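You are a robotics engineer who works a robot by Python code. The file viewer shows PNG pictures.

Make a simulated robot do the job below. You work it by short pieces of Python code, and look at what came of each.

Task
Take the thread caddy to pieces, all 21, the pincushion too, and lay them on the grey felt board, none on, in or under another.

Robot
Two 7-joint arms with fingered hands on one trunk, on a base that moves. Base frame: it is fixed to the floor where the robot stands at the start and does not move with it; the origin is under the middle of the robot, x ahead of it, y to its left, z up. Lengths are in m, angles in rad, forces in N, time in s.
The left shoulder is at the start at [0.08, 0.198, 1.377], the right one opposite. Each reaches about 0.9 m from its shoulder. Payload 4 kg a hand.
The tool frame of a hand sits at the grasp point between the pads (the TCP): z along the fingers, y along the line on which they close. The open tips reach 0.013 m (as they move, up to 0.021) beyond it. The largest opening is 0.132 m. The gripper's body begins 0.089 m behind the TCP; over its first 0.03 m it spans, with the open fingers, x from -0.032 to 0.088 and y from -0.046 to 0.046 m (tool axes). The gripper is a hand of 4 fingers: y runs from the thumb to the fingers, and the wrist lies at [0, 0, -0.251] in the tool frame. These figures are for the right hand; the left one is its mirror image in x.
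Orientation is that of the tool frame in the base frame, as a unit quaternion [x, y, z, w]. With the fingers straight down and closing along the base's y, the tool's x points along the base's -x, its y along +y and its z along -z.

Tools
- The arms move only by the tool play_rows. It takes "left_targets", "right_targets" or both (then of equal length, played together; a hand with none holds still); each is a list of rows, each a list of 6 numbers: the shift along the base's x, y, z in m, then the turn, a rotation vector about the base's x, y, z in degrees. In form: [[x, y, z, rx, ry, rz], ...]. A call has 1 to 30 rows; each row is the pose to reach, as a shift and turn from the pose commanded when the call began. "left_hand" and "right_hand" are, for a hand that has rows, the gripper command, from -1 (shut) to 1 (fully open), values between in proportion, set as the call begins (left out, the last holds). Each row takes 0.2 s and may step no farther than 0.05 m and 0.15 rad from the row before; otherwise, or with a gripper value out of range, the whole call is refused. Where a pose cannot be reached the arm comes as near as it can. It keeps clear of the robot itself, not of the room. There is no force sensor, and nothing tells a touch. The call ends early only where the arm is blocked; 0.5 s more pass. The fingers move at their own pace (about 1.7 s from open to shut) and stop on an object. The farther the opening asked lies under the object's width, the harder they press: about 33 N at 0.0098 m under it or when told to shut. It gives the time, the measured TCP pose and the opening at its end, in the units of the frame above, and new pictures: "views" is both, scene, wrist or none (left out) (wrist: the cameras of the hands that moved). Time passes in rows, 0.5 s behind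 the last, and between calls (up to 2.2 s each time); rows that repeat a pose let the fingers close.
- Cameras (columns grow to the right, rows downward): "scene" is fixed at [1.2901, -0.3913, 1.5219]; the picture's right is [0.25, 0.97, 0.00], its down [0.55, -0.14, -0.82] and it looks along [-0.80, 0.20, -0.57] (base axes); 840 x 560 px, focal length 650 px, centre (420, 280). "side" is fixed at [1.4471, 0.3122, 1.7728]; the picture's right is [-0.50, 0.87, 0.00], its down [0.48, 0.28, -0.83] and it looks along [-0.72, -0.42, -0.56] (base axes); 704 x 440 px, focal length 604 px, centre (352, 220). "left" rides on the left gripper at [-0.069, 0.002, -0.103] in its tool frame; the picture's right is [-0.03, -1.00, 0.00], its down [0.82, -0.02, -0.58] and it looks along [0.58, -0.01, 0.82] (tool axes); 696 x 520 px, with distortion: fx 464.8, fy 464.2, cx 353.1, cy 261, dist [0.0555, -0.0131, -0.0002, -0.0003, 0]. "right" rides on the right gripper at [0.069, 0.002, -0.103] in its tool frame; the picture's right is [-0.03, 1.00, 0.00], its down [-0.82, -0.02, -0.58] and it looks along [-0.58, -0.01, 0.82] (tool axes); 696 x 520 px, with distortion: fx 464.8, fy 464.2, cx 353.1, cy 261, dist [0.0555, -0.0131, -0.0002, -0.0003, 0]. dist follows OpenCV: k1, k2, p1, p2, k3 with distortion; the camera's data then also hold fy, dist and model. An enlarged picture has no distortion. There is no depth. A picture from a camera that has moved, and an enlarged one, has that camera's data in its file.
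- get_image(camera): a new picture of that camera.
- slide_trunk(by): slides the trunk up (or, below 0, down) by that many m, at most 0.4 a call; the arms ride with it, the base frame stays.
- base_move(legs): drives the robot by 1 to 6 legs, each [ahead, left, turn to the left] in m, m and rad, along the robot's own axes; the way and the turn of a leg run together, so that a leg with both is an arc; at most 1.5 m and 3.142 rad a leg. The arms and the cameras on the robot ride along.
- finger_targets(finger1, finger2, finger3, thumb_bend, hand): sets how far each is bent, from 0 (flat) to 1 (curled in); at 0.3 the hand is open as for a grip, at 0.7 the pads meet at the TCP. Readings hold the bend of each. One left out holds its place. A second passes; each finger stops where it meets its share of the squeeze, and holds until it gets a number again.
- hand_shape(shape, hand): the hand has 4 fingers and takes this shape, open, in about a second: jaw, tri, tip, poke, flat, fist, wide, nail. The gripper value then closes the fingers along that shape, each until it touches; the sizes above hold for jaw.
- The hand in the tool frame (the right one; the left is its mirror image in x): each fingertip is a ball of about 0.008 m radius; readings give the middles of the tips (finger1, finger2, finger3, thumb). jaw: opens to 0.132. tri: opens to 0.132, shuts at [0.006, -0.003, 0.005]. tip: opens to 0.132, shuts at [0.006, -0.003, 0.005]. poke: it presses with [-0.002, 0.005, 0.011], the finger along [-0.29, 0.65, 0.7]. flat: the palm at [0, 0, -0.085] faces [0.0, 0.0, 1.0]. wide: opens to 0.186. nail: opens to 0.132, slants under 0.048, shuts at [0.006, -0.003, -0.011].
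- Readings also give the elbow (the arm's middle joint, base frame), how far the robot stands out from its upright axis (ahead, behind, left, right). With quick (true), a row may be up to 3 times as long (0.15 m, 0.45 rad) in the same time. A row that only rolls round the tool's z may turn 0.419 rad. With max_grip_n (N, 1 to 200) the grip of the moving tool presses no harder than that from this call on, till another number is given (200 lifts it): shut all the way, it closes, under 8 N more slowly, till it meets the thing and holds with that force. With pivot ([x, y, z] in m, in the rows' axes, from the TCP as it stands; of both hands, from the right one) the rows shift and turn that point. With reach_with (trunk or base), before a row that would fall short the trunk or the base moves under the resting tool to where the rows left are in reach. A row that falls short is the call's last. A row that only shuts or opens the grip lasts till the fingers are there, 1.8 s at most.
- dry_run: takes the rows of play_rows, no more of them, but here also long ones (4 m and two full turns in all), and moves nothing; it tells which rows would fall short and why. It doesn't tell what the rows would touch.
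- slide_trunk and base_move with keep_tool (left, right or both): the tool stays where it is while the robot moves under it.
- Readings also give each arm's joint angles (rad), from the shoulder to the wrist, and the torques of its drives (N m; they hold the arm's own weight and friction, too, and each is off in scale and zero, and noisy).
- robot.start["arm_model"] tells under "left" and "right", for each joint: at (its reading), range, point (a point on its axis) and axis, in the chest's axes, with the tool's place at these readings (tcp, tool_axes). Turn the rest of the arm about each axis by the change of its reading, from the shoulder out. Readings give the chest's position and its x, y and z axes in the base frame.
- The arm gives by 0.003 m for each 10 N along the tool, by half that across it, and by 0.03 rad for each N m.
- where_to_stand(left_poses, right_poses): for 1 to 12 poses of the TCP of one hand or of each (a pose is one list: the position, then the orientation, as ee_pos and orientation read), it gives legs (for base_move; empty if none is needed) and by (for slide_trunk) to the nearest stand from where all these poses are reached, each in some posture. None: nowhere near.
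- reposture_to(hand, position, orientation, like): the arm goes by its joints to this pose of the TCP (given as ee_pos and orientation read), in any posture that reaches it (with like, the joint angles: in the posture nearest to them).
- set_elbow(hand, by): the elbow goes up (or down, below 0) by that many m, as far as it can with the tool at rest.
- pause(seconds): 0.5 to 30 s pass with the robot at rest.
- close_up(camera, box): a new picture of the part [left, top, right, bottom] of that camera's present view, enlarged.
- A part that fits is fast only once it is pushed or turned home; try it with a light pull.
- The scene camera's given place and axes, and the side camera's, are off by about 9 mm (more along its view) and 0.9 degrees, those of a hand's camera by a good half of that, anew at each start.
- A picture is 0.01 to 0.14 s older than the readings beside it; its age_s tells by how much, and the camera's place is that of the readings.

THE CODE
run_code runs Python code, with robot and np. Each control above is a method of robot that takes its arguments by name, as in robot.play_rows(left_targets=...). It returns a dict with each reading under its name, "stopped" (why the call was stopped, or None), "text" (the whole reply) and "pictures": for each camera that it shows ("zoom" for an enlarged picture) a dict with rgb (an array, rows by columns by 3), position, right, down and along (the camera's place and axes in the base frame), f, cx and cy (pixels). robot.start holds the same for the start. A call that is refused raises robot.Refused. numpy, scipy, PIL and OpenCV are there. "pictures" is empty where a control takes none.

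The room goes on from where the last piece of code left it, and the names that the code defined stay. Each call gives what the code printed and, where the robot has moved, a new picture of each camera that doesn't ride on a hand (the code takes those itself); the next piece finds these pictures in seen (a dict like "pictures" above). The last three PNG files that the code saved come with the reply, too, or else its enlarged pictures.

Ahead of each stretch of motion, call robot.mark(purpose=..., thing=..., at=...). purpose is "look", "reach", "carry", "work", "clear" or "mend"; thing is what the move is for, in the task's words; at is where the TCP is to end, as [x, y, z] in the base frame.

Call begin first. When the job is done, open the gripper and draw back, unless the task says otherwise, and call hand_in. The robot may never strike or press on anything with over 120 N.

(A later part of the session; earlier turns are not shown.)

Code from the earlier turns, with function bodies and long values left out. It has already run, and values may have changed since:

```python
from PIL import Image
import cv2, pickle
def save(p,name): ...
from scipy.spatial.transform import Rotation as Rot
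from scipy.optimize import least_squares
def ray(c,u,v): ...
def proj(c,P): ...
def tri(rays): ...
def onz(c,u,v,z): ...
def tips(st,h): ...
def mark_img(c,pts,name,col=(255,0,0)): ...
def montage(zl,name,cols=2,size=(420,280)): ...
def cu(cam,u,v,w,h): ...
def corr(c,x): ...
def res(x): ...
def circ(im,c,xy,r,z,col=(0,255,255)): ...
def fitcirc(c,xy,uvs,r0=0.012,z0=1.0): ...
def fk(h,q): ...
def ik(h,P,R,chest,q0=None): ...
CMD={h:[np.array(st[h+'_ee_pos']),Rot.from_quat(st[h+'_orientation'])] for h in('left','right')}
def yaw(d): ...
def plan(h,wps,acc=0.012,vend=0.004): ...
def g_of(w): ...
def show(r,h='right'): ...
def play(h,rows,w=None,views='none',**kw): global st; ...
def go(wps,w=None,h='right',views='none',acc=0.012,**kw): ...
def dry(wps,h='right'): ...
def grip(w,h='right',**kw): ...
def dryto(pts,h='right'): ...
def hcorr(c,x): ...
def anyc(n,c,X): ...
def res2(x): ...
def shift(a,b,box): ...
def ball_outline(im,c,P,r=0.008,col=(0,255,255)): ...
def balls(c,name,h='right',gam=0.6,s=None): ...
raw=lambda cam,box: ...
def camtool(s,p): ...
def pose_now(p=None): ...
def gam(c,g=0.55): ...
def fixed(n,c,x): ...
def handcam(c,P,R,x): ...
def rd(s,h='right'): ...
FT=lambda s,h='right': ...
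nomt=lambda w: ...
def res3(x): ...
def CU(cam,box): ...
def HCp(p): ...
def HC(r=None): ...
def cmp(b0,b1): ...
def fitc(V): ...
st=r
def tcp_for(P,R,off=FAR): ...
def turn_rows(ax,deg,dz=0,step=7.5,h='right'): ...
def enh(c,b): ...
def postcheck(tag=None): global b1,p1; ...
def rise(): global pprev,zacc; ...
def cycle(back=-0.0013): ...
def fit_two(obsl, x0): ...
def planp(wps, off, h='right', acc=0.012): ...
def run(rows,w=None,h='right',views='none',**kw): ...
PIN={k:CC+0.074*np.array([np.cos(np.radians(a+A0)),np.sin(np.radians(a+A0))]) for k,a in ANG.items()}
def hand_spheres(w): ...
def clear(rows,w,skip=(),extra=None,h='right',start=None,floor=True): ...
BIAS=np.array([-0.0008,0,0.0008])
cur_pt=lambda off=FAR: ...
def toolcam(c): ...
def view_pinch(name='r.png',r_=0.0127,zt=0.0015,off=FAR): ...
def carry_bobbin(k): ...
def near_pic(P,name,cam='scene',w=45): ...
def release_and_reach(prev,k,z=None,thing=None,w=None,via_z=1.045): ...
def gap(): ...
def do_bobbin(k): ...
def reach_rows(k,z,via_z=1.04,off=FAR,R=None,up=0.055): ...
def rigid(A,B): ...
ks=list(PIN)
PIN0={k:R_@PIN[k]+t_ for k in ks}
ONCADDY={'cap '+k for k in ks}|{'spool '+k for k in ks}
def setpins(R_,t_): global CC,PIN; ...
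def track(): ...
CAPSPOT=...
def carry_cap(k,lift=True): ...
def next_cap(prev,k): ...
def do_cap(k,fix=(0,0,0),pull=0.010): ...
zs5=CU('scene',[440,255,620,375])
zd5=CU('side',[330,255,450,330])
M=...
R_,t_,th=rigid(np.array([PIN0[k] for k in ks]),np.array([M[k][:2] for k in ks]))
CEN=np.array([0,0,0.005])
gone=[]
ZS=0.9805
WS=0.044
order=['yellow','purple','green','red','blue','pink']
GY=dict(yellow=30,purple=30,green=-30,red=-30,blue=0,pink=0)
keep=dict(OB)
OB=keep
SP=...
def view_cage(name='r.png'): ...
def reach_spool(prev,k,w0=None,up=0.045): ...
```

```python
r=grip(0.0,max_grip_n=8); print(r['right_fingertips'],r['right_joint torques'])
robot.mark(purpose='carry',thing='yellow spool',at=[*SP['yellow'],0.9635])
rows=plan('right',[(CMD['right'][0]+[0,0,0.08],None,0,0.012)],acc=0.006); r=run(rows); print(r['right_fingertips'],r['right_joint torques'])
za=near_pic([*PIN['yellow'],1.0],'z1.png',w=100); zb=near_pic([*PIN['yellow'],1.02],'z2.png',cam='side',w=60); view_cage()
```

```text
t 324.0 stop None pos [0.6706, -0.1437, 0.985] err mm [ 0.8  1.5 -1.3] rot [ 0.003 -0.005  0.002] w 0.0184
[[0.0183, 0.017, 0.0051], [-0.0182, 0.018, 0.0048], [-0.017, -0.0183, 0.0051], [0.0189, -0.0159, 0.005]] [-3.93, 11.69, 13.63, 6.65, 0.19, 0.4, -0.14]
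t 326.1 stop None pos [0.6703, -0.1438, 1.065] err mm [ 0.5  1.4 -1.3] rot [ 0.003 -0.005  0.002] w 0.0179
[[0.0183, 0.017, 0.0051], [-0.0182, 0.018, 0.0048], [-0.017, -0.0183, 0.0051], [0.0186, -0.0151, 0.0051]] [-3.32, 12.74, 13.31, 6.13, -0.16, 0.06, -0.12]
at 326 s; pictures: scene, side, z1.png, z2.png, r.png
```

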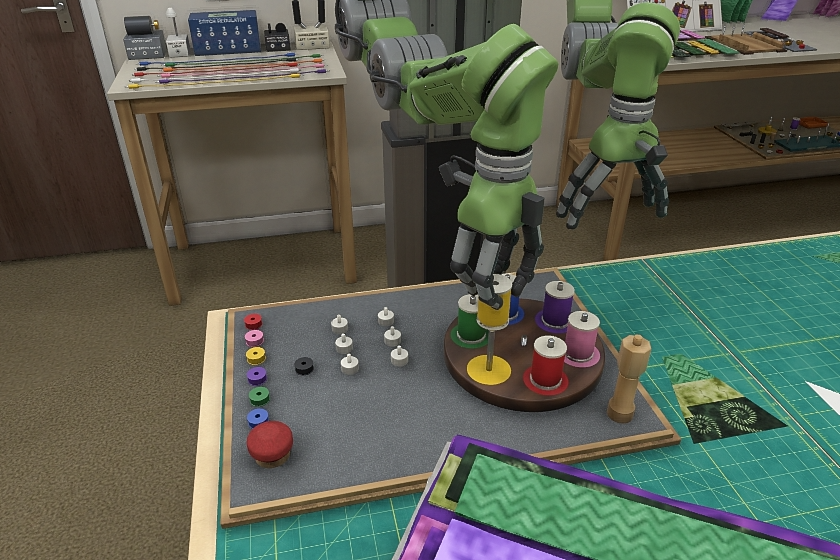

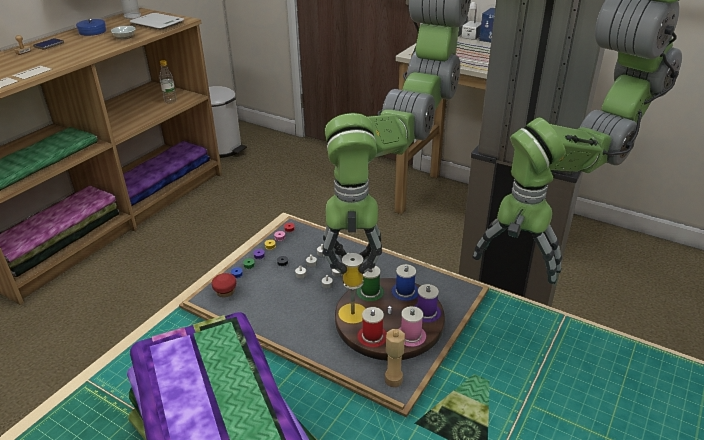

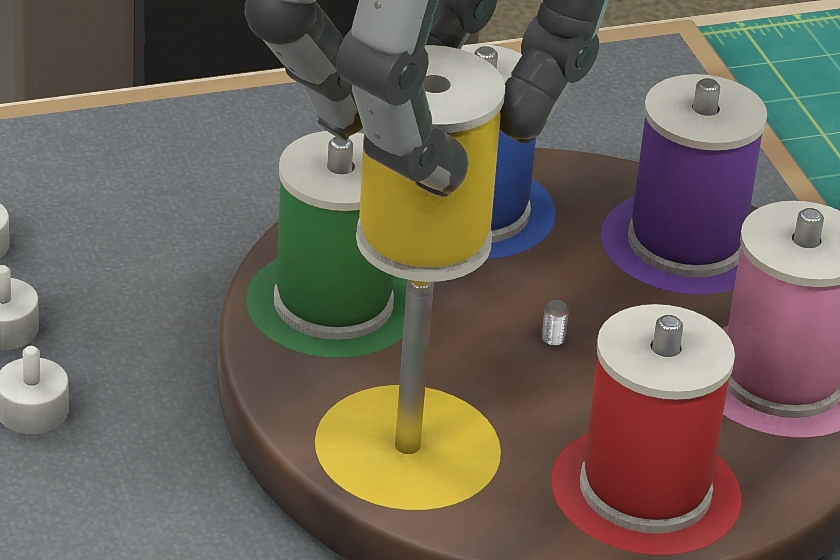

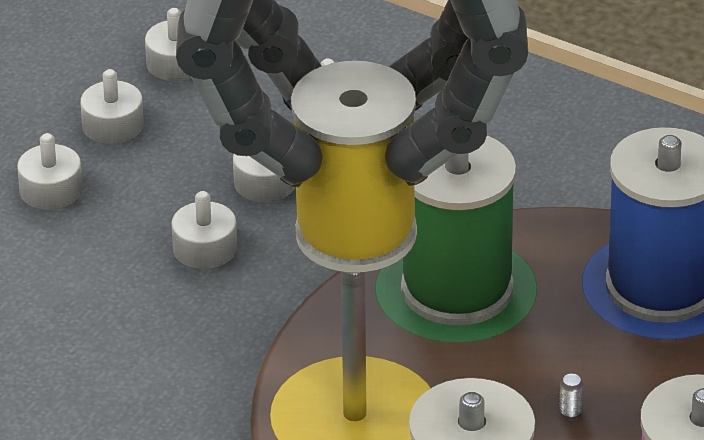

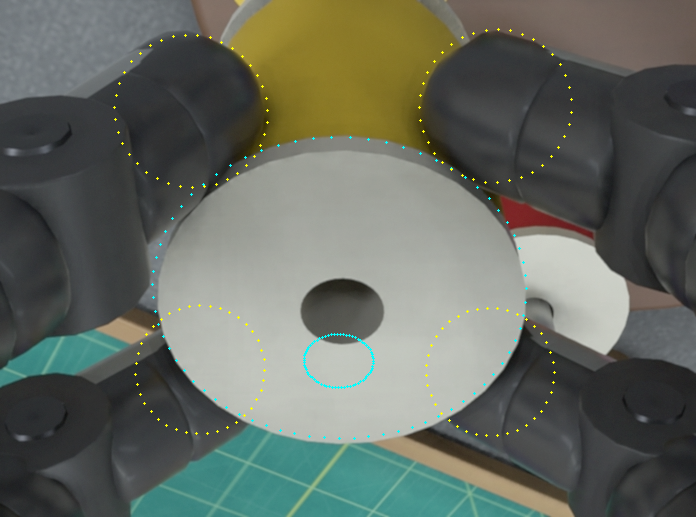

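```python
print(fit_two([(za,[(357,240),(385,272),(425,282),(465,274),(491,248)]),(zb,[(296,233),(320,263),(357,273),(395,262),(417,233)])],[0.67,-0.145,1.014,0.02]),cur_pt(CEN))
SPH=[(0,0,z,0.0202) for z in(0.016,0.031)]+[(0.016*np.cos(a),0.016*np.sin(a),0.0475,0.0042) for a in np.linspace(0,6.28,13)]
def carry_spool(k,lift=True):
    p=cur_pt(CEN); s_=np.array(SP[k]); e=np.r_[s_,ZS-0.0228]+BIAS; zt=ZS+0.083
    R0=CMD['right'][1]; d=s_-p[:2]; f=np.clip((-0.215-p[1])/d[1],0.3,0.8); m=np.r_[p[:2]+d*f,zt-0.002]
    Rm=Rot.from_rotvec((yaw(0)*R0.inv()).as_rotvec()*f)*R0
    wp=([(np.r_[p[:2],zt+0.004],None,0.01,0.013)] if lift else [])+[(m,Rm,0.03,0.035),(np.r_[e[:2],1.035],yaw(0),0.02,0.035),(e+[0,0,0.012],yaw(0),0,0.02),(e,yaw(0),0,0.006)]
    rows=planp(wp,CEN,acc=0.01); c_=clear(rows,0.02,skip=('spindle '+k,'spool '+k,'base'),extra=SPH); print(len(rows),c_)
    assert min(a for n,a,b in c_ if n!='felt')>0.004
    if lift:
        W=p+rows[:,:3]; bad=(W[:,2]-0.0465<1.004)&(np.linalg.norm(W[:,:2]-p[:2],axis=1)>0.0003)&(np.linalg.norm(W[:,:2]-p[:2],axis=1)<0.025); assert not bad.any()
    robot.mark(purpose='carry',thing=k+' spool',at=list(CMD['right'][0]+rows[-1][:3]))
    r=run(rows); print(r['right_joint torques']); assert 0.012<r['right_width']<0.026
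    ONCADDY.discard('spool '+k); OB['spool '+k]=[(*s_,0.0202,0.912,0.968)]
carry_spool('yellow',lift=False)
za=near_pic([*SP['yellow'],0.935],'z1.png',w=60); zb=near_pic([*SP['yellow'],0.935],'z2.png',cam='side',w=40); view_cage()
```

```text
(array([ 0.6691, -0.1445,  1.014 ,  0.0199]), np.float64(0.0005)) [ 0.66980083 -0.14520775  1.0613    ]
14 [('felt', -0.0002, 13), ('cushion', 0.0221, 13), ('spool green', 0.0433, 0), ('spool red', 0.0446, 0)]
t 329.5 stop None pos [0.7655, -0.3454, 0.9636] err mm [ 0.3 -0.4  0.1] rot [ 0.002 -0.002  0.004] w 0.0176
[-3.09, 17.49, 13.37, 6.51, -0.21, 0.08, -0.13]
at 330 s; pictures: scene, side, z1.png, z2.png, r.png
```

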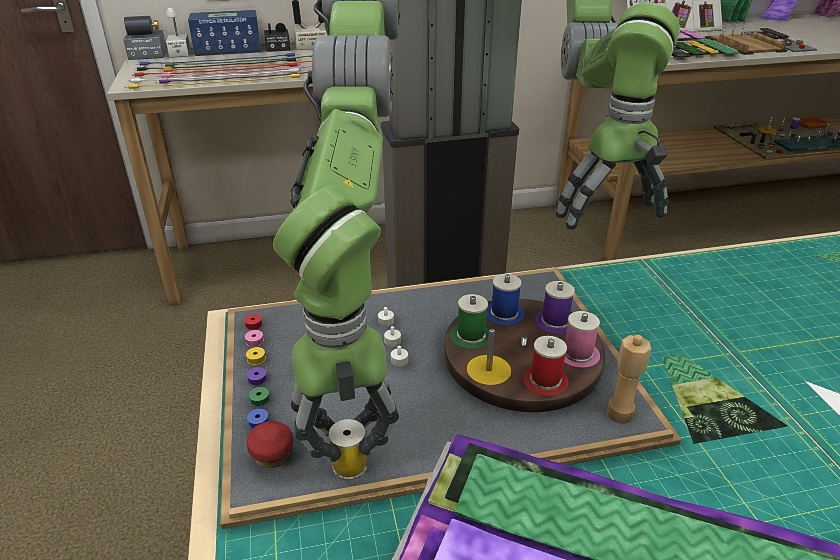

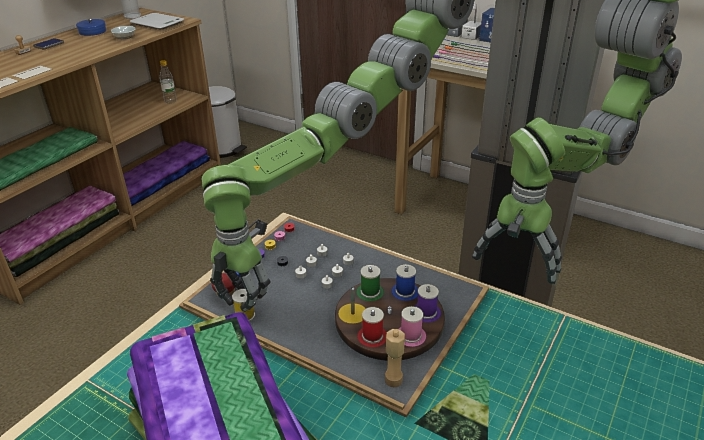

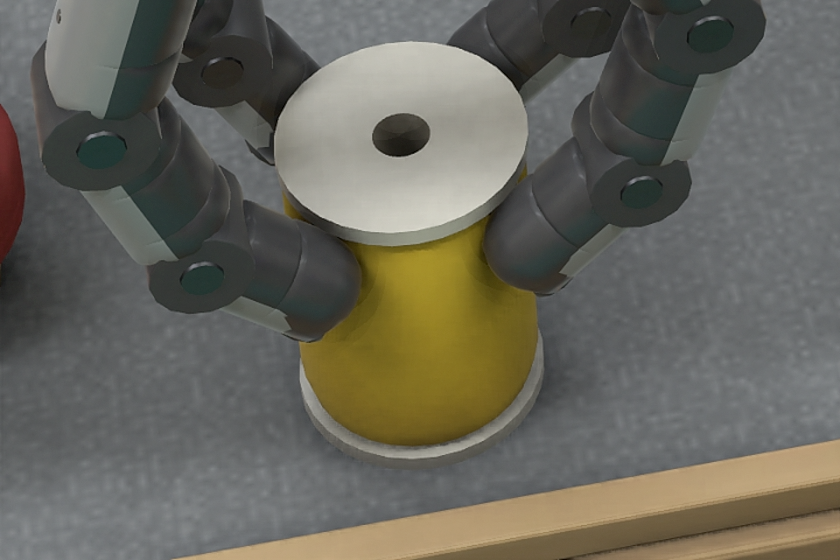

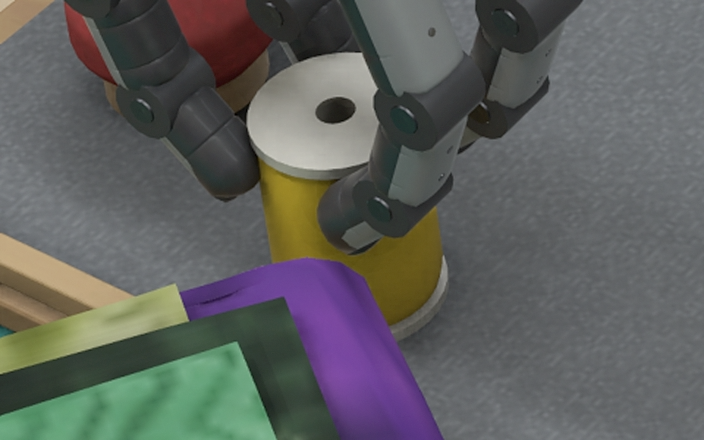

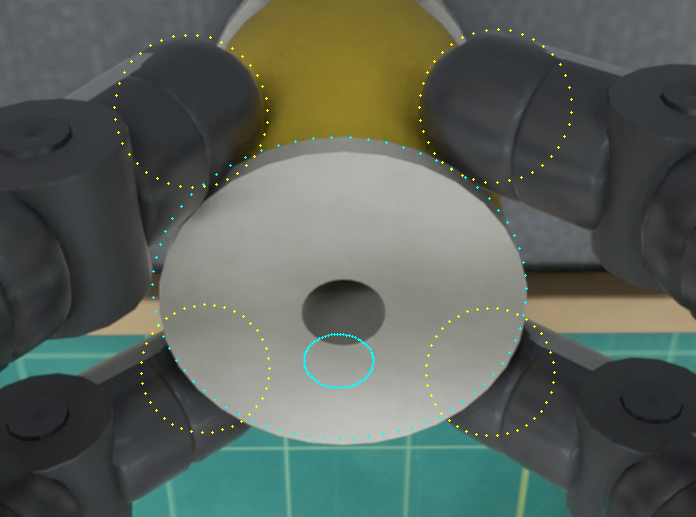

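```python
reach_spool('yellow spool','purple',up=0.04)
near_pic([*SP['yellow'],0.935],'z1.png',w=70)
```

```text
17 [('spool purple', 0.0051, 16), ('spool yellow', 0.0054, 0), ('spindle yellow', 0.014, 9), ('spool blue', 0.0144, 16)]
t 331.5 stop None pos [0.7658, -0.345, 0.9619] err mm [ 0.6  0.  -1.6] rot [ 0.002 -0.002  0.004] w 0.0444
t 335.9 stop None pos [0.5954, -0.0157, 0.9864] err mm [0.9 2.1 0.1] rot [ 0.006 -0.     0.   ] w 0.0445
at 336 s; pictures: scene, side, r.png, z1.png
```

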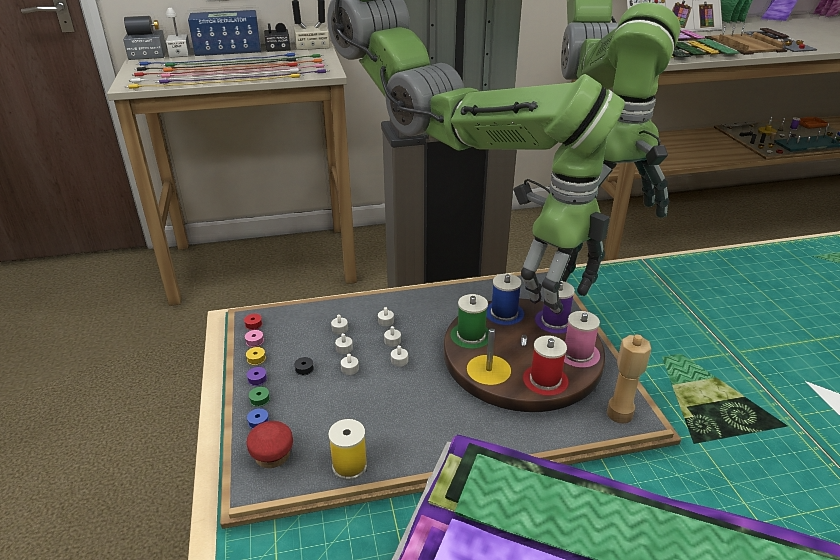

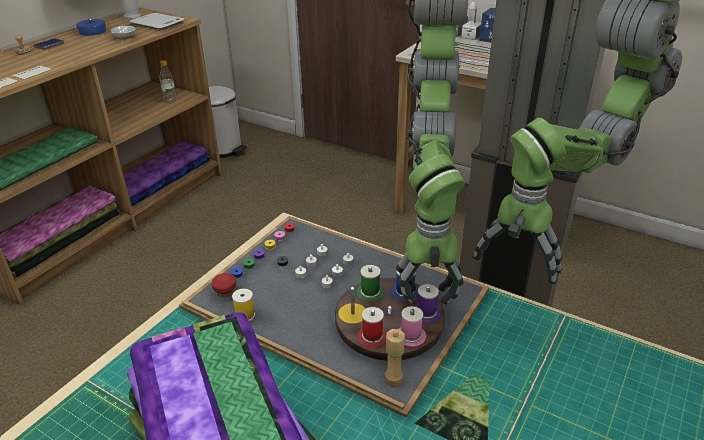

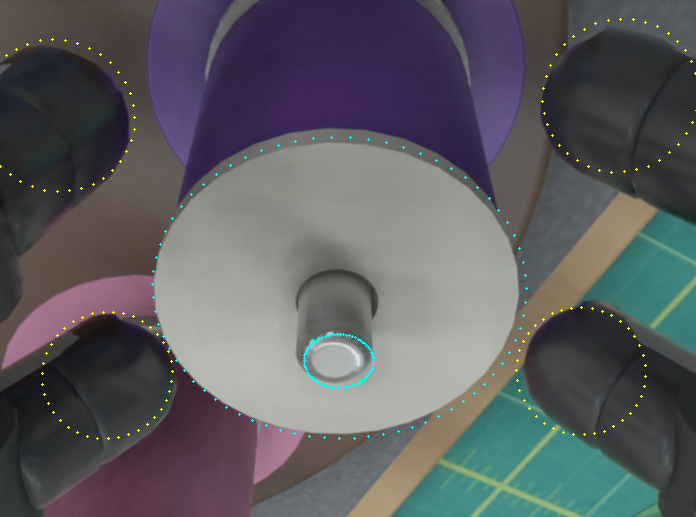

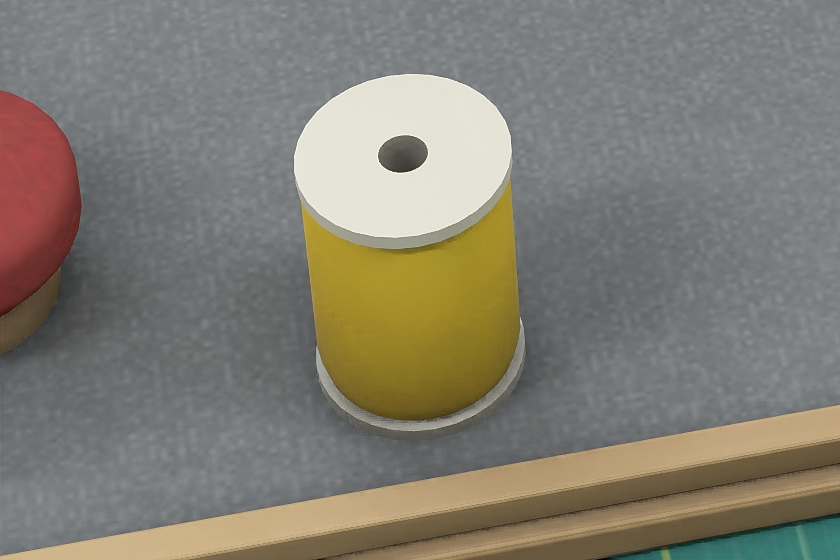

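```python
def do_spool(k):
    r=grip(0.0,max_grip_n=8); print(r['right_fingertips']); assert 0.012<r['right_width']<0.026
    carry_spool(k); view_cage('z2.png')
do_spool('purple'); reach_spool('purple spool','green',up=0.04)
near_pic([0.74,-0.3,0.935],'z1.png',w=110)
```

```text
t 337.2 stop None pos [0.5953, -0.016, 0.9863] err mm [ 0.8  1.8 -0. ] rot [ 0.006 -0.     0.   ] w 0.0207
[[0.0188, 0.0182, 0.0049], [-0.0185, 0.019, 0.0046], [-0.0179, -0.0194, 0.0051], [0.0187, -0.0188, 0.0044]]
22 [('felt', -0.0002, 21), ('spool blue', 0.0151, 0), ('spindle yellow', 0.0162, 12), ('spool pink', 0.017, 0)]
t 342.1 stop None pos [0.7665, -0.2553, 0.9636] err mm [ 1.3 -0.3  0.1] rot [ 0.002 -0.006  0.006] w 0.0187
[-3.51, 16.34, 13.02, 6.49, -0.03, -0.04, -0.07]
12 [('spool green', 0.0051, 11), ('spool purple', 0.0054, 0), ('spindle yellow', 0.0148, 6), ('spool blue', 0.0152, 11)]
t 344.1 stop None pos [0.7661, -0.2544, 0.9629] err mm [ 0.9  0.6 -0.6] rot [ 0.002 -0.006  0.006] w 0.0441
t 347.0 stop None pos [0.5944, -0.1435, 0.9858] err mm [-1.4  2.4 -0.5] rot [-0.001 -0.004  0.004] w 0.0441
at 347 s; pictures: scene, side, z2.png, r.png, z1.png
```

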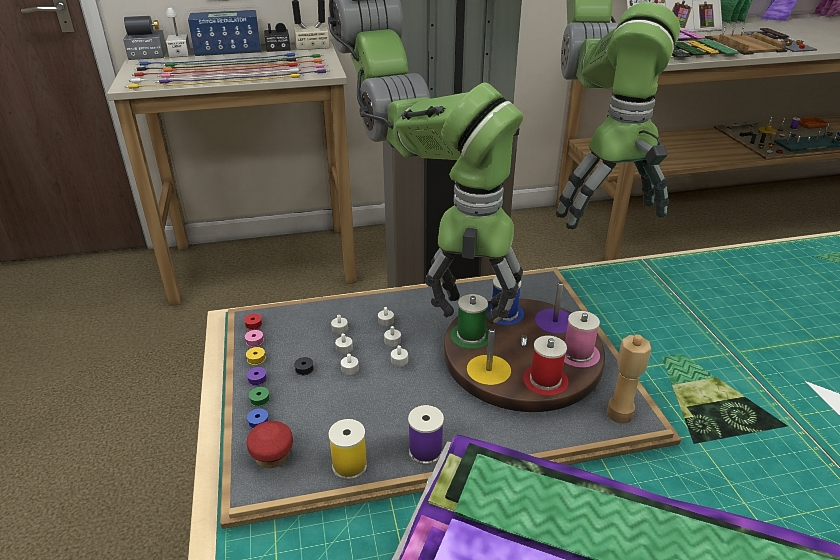

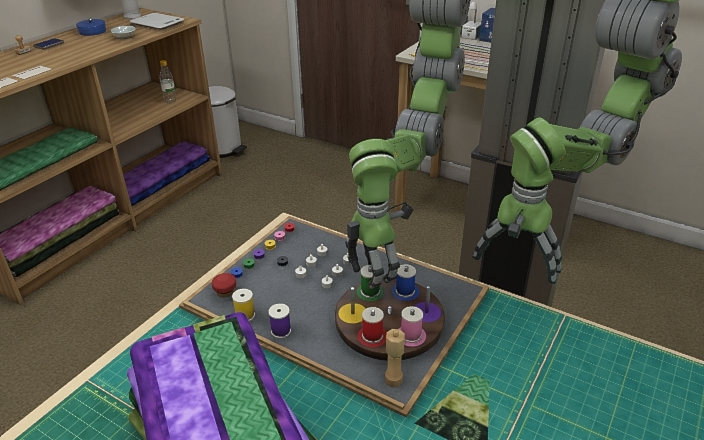

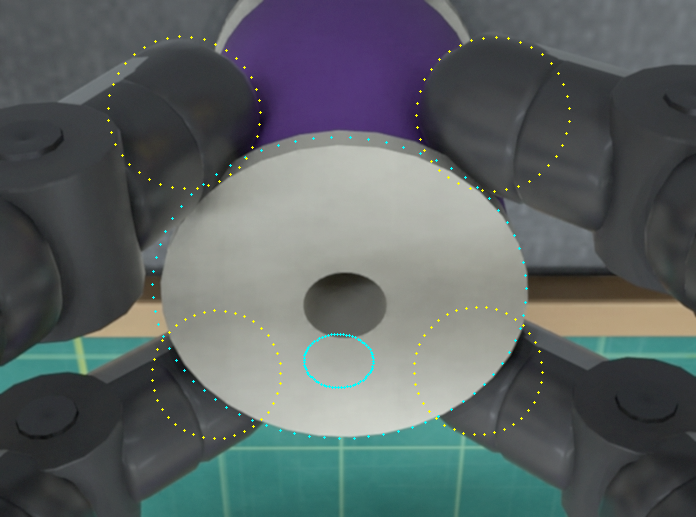

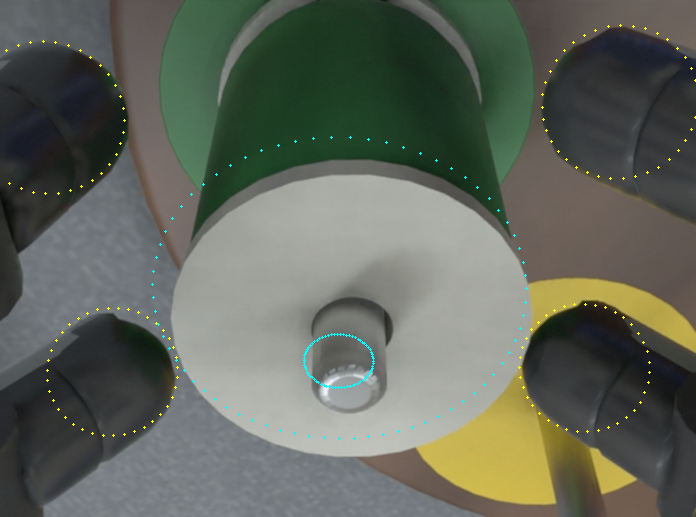

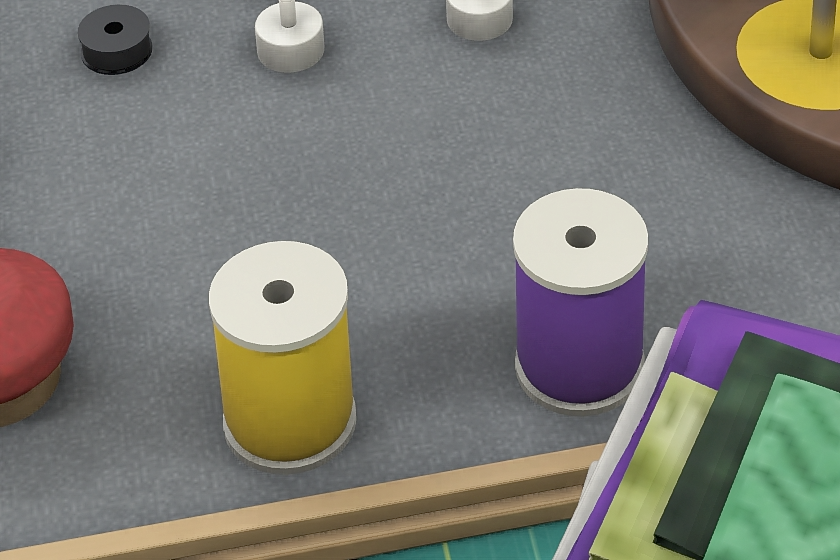

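```python
def spool_offset():
    # centre of the white flange in the tool frame, from its outline
    z=raw('right',[200,140,490,370]); c=toolcam(z); im=cv2.GaussianBlur(z['rgb'],(0,0),1.5).astype(int)
    mx=im.max(2); sat=mx-im.min(2); zt=0.005-(0.9900-ZS)
    u0,v0=proj(c,[0,0,zt]); pts=[]
    for a in np.radians(np.r_[0:181:12]):
        d=np.array([np.cos(a),np.sin(a)*0.8]); t=np.arange(120,235)
        P=(np.array([u0,v0])+t[:,None]*d).round().astype(int); ok=(P[:,0]>0)&(P[:,0]<695)&(P[:,1]<516); P=P[ok]
        g_=np.abs(im[P[3:,1],P[3:,0]]-im[P[:-3,1],P[:-3,0]]).sum(1); i=np.argmax(g_>max(25,0.4*g_.max())); i+=np.argmax(g_[i:i+5]); pts.append((P[i]+P[i+3])/2)
    V=np.array([onz(c,*p,zt)[:2] for p in pts])
    s=least_squares(lambda x:np.linalg.norm(V-x,axis=1)-0.0199,[0,0],loss='soft_l1',f_scale=0.0003,x_scale=0.001)
    return s.x,np.median(np.abs(s.fun))
o,e=spool_offset(); print(o,e, CMD['right'][1].apply([*o,0])); view_cage()
```

```text
[-0.00317245  0.00119122] 0.00023991752183873984 [ 0.00334303 -0.0005546   0.        ]
at 347 s; pictures: r.png
```

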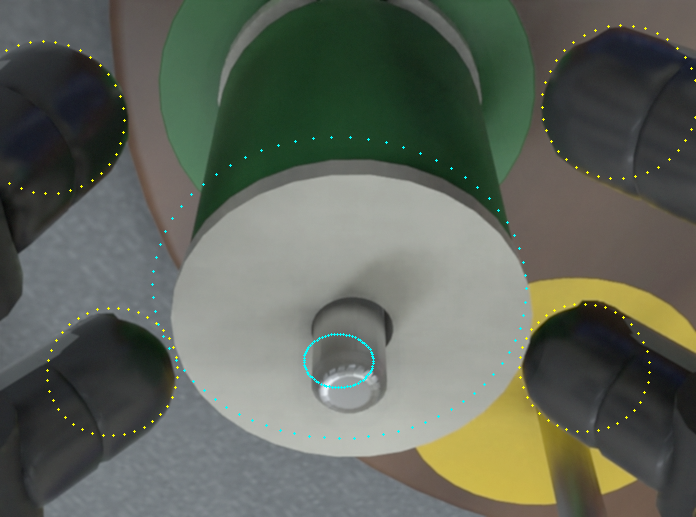

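```python
def do_spool(k):
    o,e=spool_offset(); d=CMD['right'][1].apply([*o,0]); print('offset',(d*1000).round(1),round(e,4)); assert np.linalg.norm(o)<0.005 and e<0.0006
    if np.linalg.norm(o)>0.0017: r=play('right',[list(0.75*d)+[0,0,0]]*4,w=0.0,max_grip_n=8)
    else: r=grip(0.0,max_grip_n=8)
    print(r['right_fingertips']); assert 0.012<r['right_width']<0.026
    carry_spool(k); view_cage('z2.png')
do_spool('green'); reach_spool('green spool','red',up=0.04)
near_pic([0.72,-0.3,0.935],'z1.png',w=110)
```

```text
offset [ 3.3 -0.6  0. ] 0.0002
t 348.4 stop None pos [0.5968, -0.1445, 0.9845] err mm [-1.5  1.9 -1.8] rot [-0.001 -0.004  0.004] w 0.0187
[[0.0189, 0.0163, 0.0048], [-0.0173, 0.0174, 0.0051], [-0.0184, -0.0168, 0.0047], [0.0187, -0.0166, 0.0049]]
20 [('felt', -0.0002, 19), ('spool yellow', 0.0145, 19), ('spool blue', 0.0179, 0), ('cushion', 0.0191, 19)]
t 352.9 stop None pos [0.7084, -0.3441, 0.9622] err mm [ 0.2  0.9 -1.3] rot [ 0.002 -0.008  0.   ] w 0.0198
[-3.17, 14.58, 14.0, 6.91, -0.18, 0.11, -0.17]
14 [('spool red', 0.0051, 13), ('spool green', 0.0054, 0), ('spindle red', 0.0147, 8), ('spindle yellow', 0.0148, 8)]
t 354.3 stop None pos [0.7083, -0.3439, 0.9625] err mm [ 0.1  1.1 -1. ] rot [ 0.002 -0.008  0.   ] w 0.0434
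t 358.3 stop None pos [0.7064, -0.0804, 0.9859] err mm [ 0.2  0.4 -0.4] rot [-0.001 -0.002 -0.   ] w 0.0437
at 358 s; pictures: scene, side, z2.png, r.png, z1.png
```

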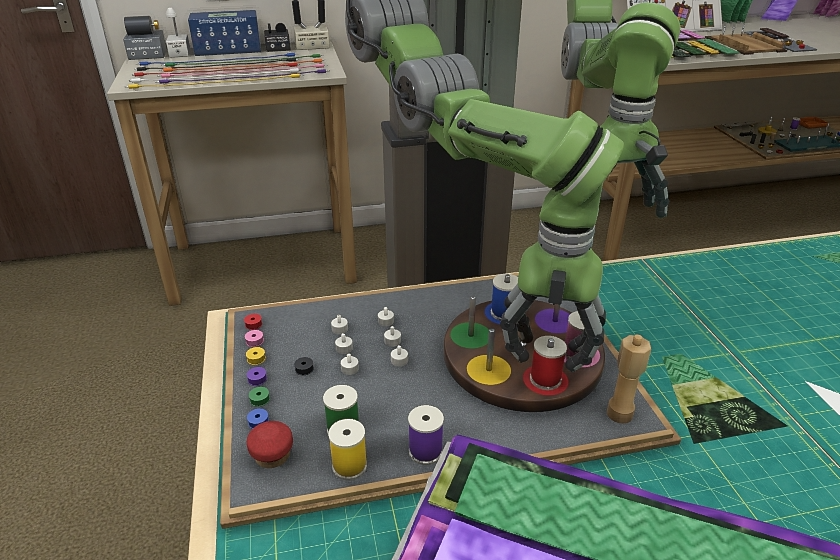

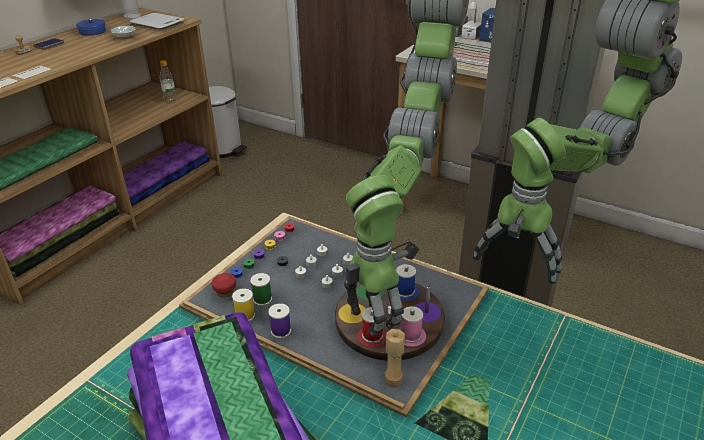

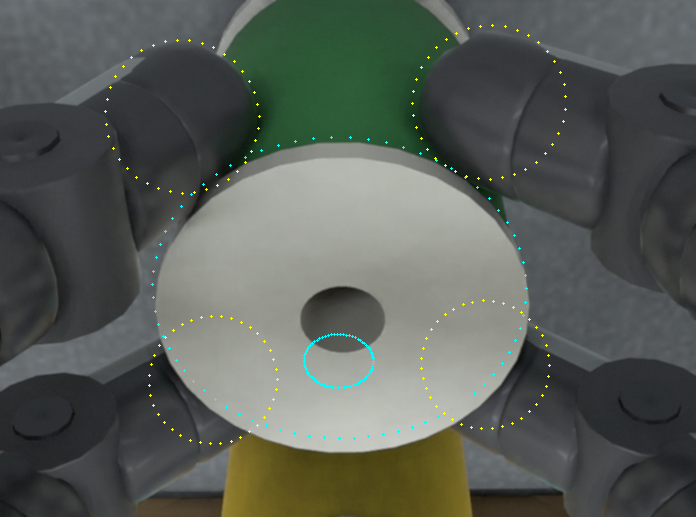

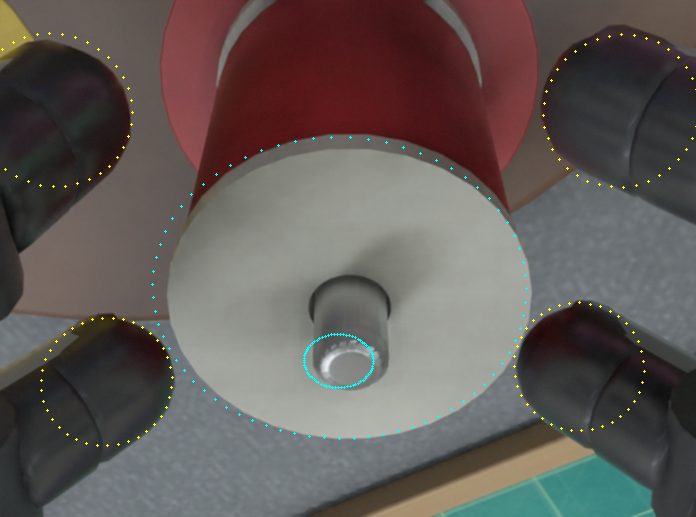

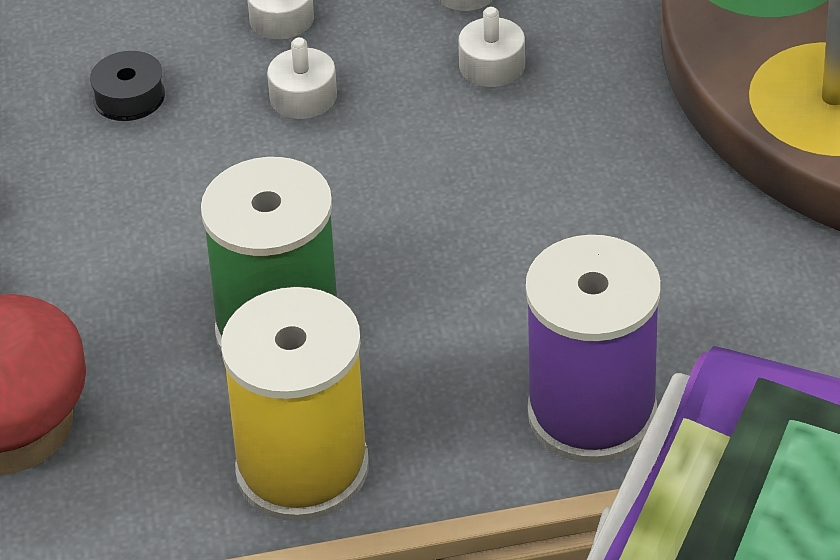

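```python
do_spool('red'); reach_spool('red spool','blue',up=0.04)
near_pic([0.72,-0.3,0.935],'z1.png',w=110)
```

```text
offset [0.8 0.7 0. ] 0.0001
t 359.7 stop None pos [0.7066, -0.0805, 0.986] err mm [ 0.4  0.3 -0.3] rot [-0.001 -0.002 -0.   ] w 0.0191
[[0.0183, 0.0174, 0.0051], [-0.0184, 0.0184, 0.0057], [-0.0174, -0.018, 0.0043], [0.0189, -0.0176, 0.005]]
18 [('felt', -0.0002, 17), ('spool purple', 0.0145, 17), ('spool pink', 0.0157, 0), ('post', 0.0222, 0)]
t 363.8 stop None pos [0.7085, -0.2543, 0.9632] err mm [ 0.3  0.7 -0.3] rot [ 0.    -0.004 -0.002] w 0.0197
[-3.14, 13.52, 12.06, 5.66, -0.09, -0.07, -0.08]
13 [('spool red', 0.0054, 0), ('spool blue', 0.0054, 12), ('spindle purple', 0.0117, 12), ('spindle green', 0.0121, 12)]
t 365.1 stop None pos [0.7093, -0.2539, 0.9631] err mm [ 1.1  1.1 -0.4] rot [ 0.002 -0.002 -0.002] w 0.044
t 368.1 stop None pos [0.5584, -0.0824, 0.9867] err mm [ 0.2 -0.2  0.4] rot [ 0.    -0.002 -0.002] w 0.044
at 368 s; pictures: scene, side, z2.png, r.png, z1.png
```

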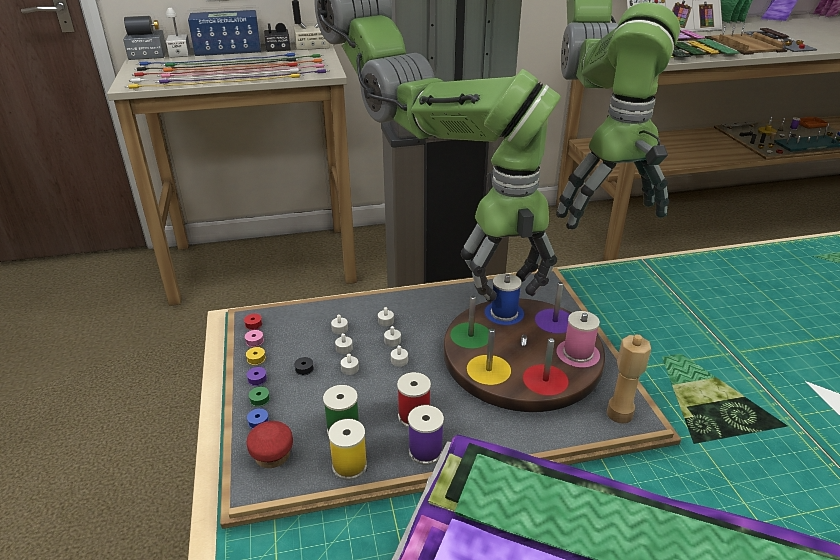

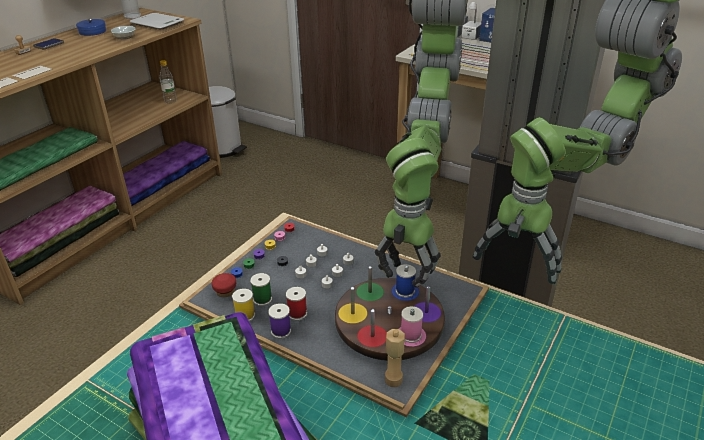

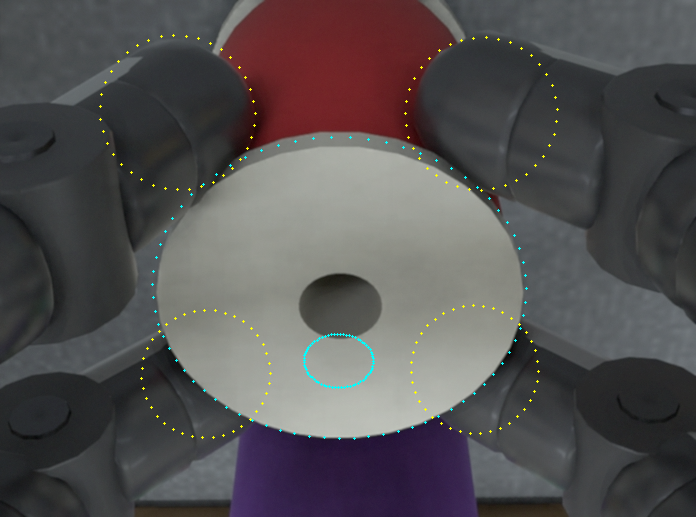

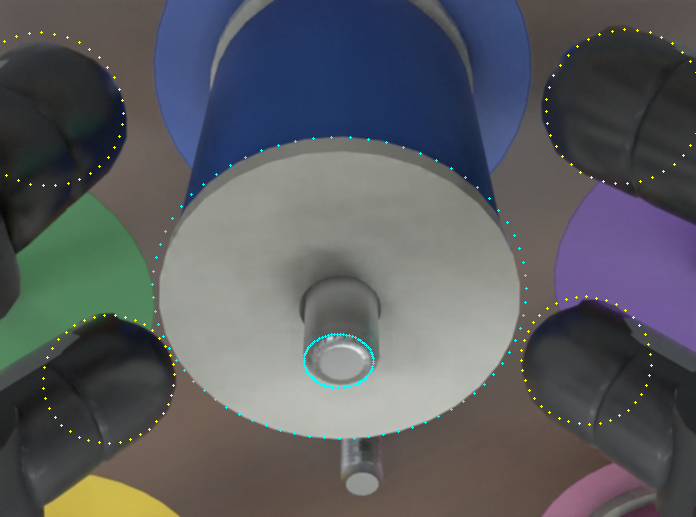

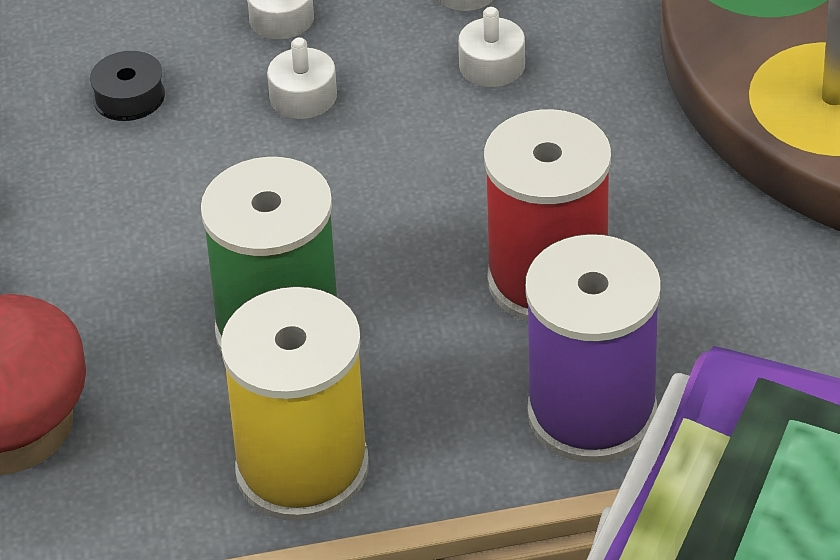

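```python
do_spool('blue'); reach_spool('blue spool','pink',up=0.04)
near_pic([0.69,-0.3,0.935],'z1.png',w=110)
```

```text
offset [ 0.3 -0.1  0. ] 0.0001
t 369.6 stop None pos [0.5586, -0.0825, 0.9862] err mm [ 0.4 -0.3 -0.1] rot [ 0.    -0.004 -0.002] w 0.0197
[[0.0181, 0.0164, 0.0047], [-0.0185, 0.0167, 0.0053], [-0.0188, -0.0178, 0.0054], [0.0191, -0.0175, 0.0047]]
21 [('felt', -0.0002, 20), ('spool green', 0.0145, 20), ('spindle green', 0.0167, 9), ('spindle purple', 0.0187, 0)]
t 374.3 stop None pos [0.652, -0.3459, 0.9642] err mm [ 0.8 -0.9  0.7] rot [ 0.002 -0.004 -0.002] w 0.0206
[-3.01, 11.72, 12.08, 5.86, -0.13, -0.14, -0.06]
16 [('spool blue', 0.0054, 0), ('spool pink', 0.0054, 15), ('spindle red', 0.0121, 15), ('spindle yellow', 0.0134, 7)]
t 376.4 stop None pos [0.6507, -0.345, 0.9627] err mm [-0.5  0.  -0.8] rot [ 0.002 -0.002 -0.002] w 0.0435
t 380.4 stop None pos [0.6697, -0.0168, 0.9847] err mm [ 1.2  0.2 -1.6] rot [ 0.    -0.002 -0.002] w 0.0435
at 380 s; pictures: scene, side, z2.png, r.png, z1.png
```

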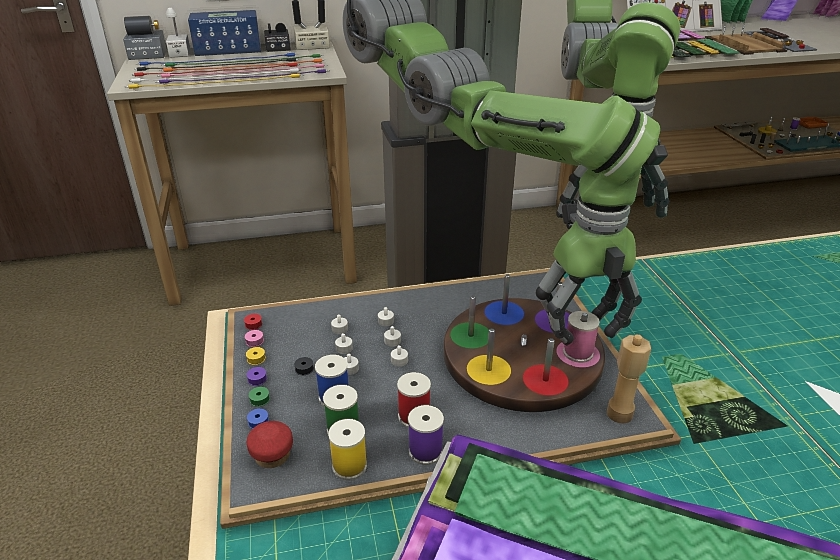

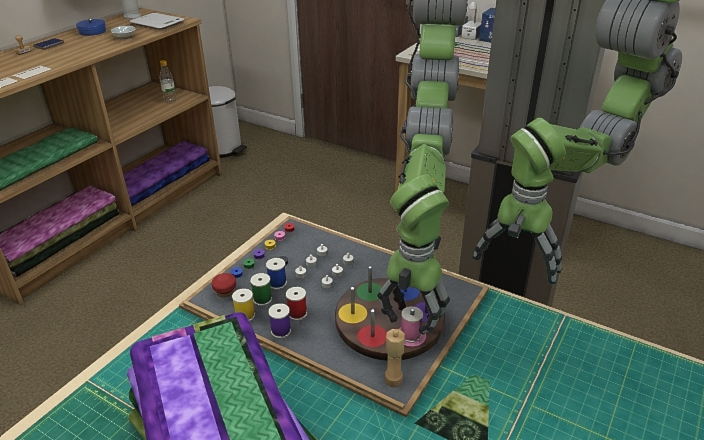

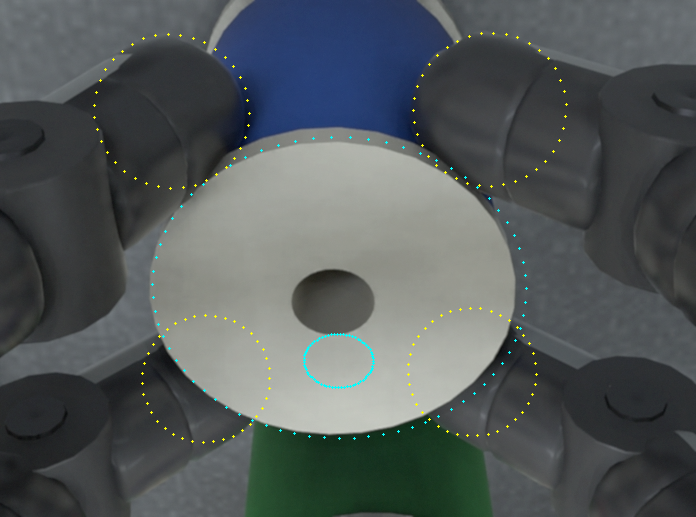

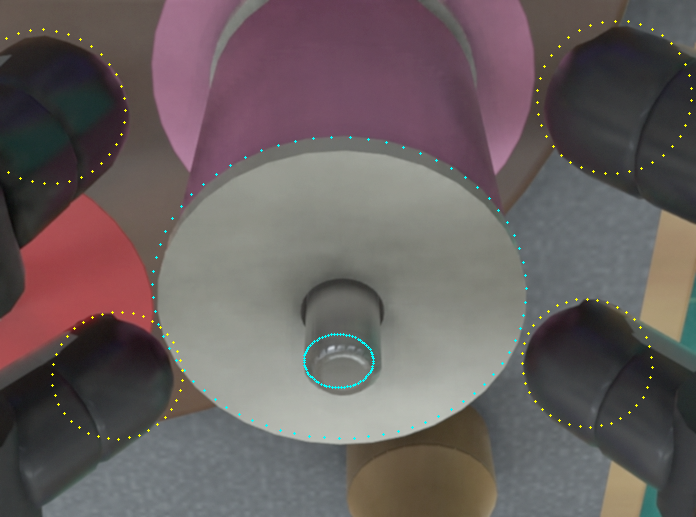

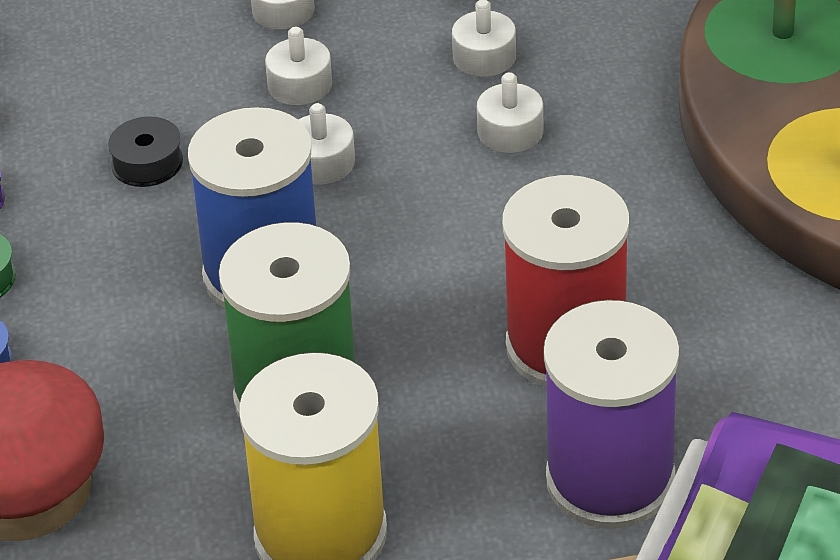

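```python
do_spool('pink')
z=CU('scene',[435,265,615,415]); Image.fromarray(gam(z,0.7)).save('z1.png')
z=CU('side',[325,262,455,365]); Image.fromarray(gam(z,0.7)).save('z3.png')
```

```text
offset [1.3 0.1 0. ] 0.0001
t 381.7 stop None pos [0.6696, -0.017, 0.985] err mm [ 1.1  0.  -1.3] rot [ 0.    -0.002 -0.002] w 0.0182
[[0.0175, 0.0183, 0.0067], [-0.0183, 0.0187, 0.006], [-0.0173, -0.0185, 0.0063], [0.0182, -0.0169, 0.0051]]
20 [('felt', -0.0002, 19), ('spool red', 0.0145, 19), ('spindle yellow', 0.0159, 11), ('spindle red', 0.0189, 0)]
t 386.2 stop None pos [0.6511, -0.2556, 0.9634] err mm [-0.1 -0.6 -0.1] rot [ 0.002 -0.002 -0.002] w 0.0172
[-3.23, 10.73, 13.83, 6.9, -0.16, 0.06, -0.15]
at 386 s; pictures: scene, side, z2.png, z1.png, z3.png
```

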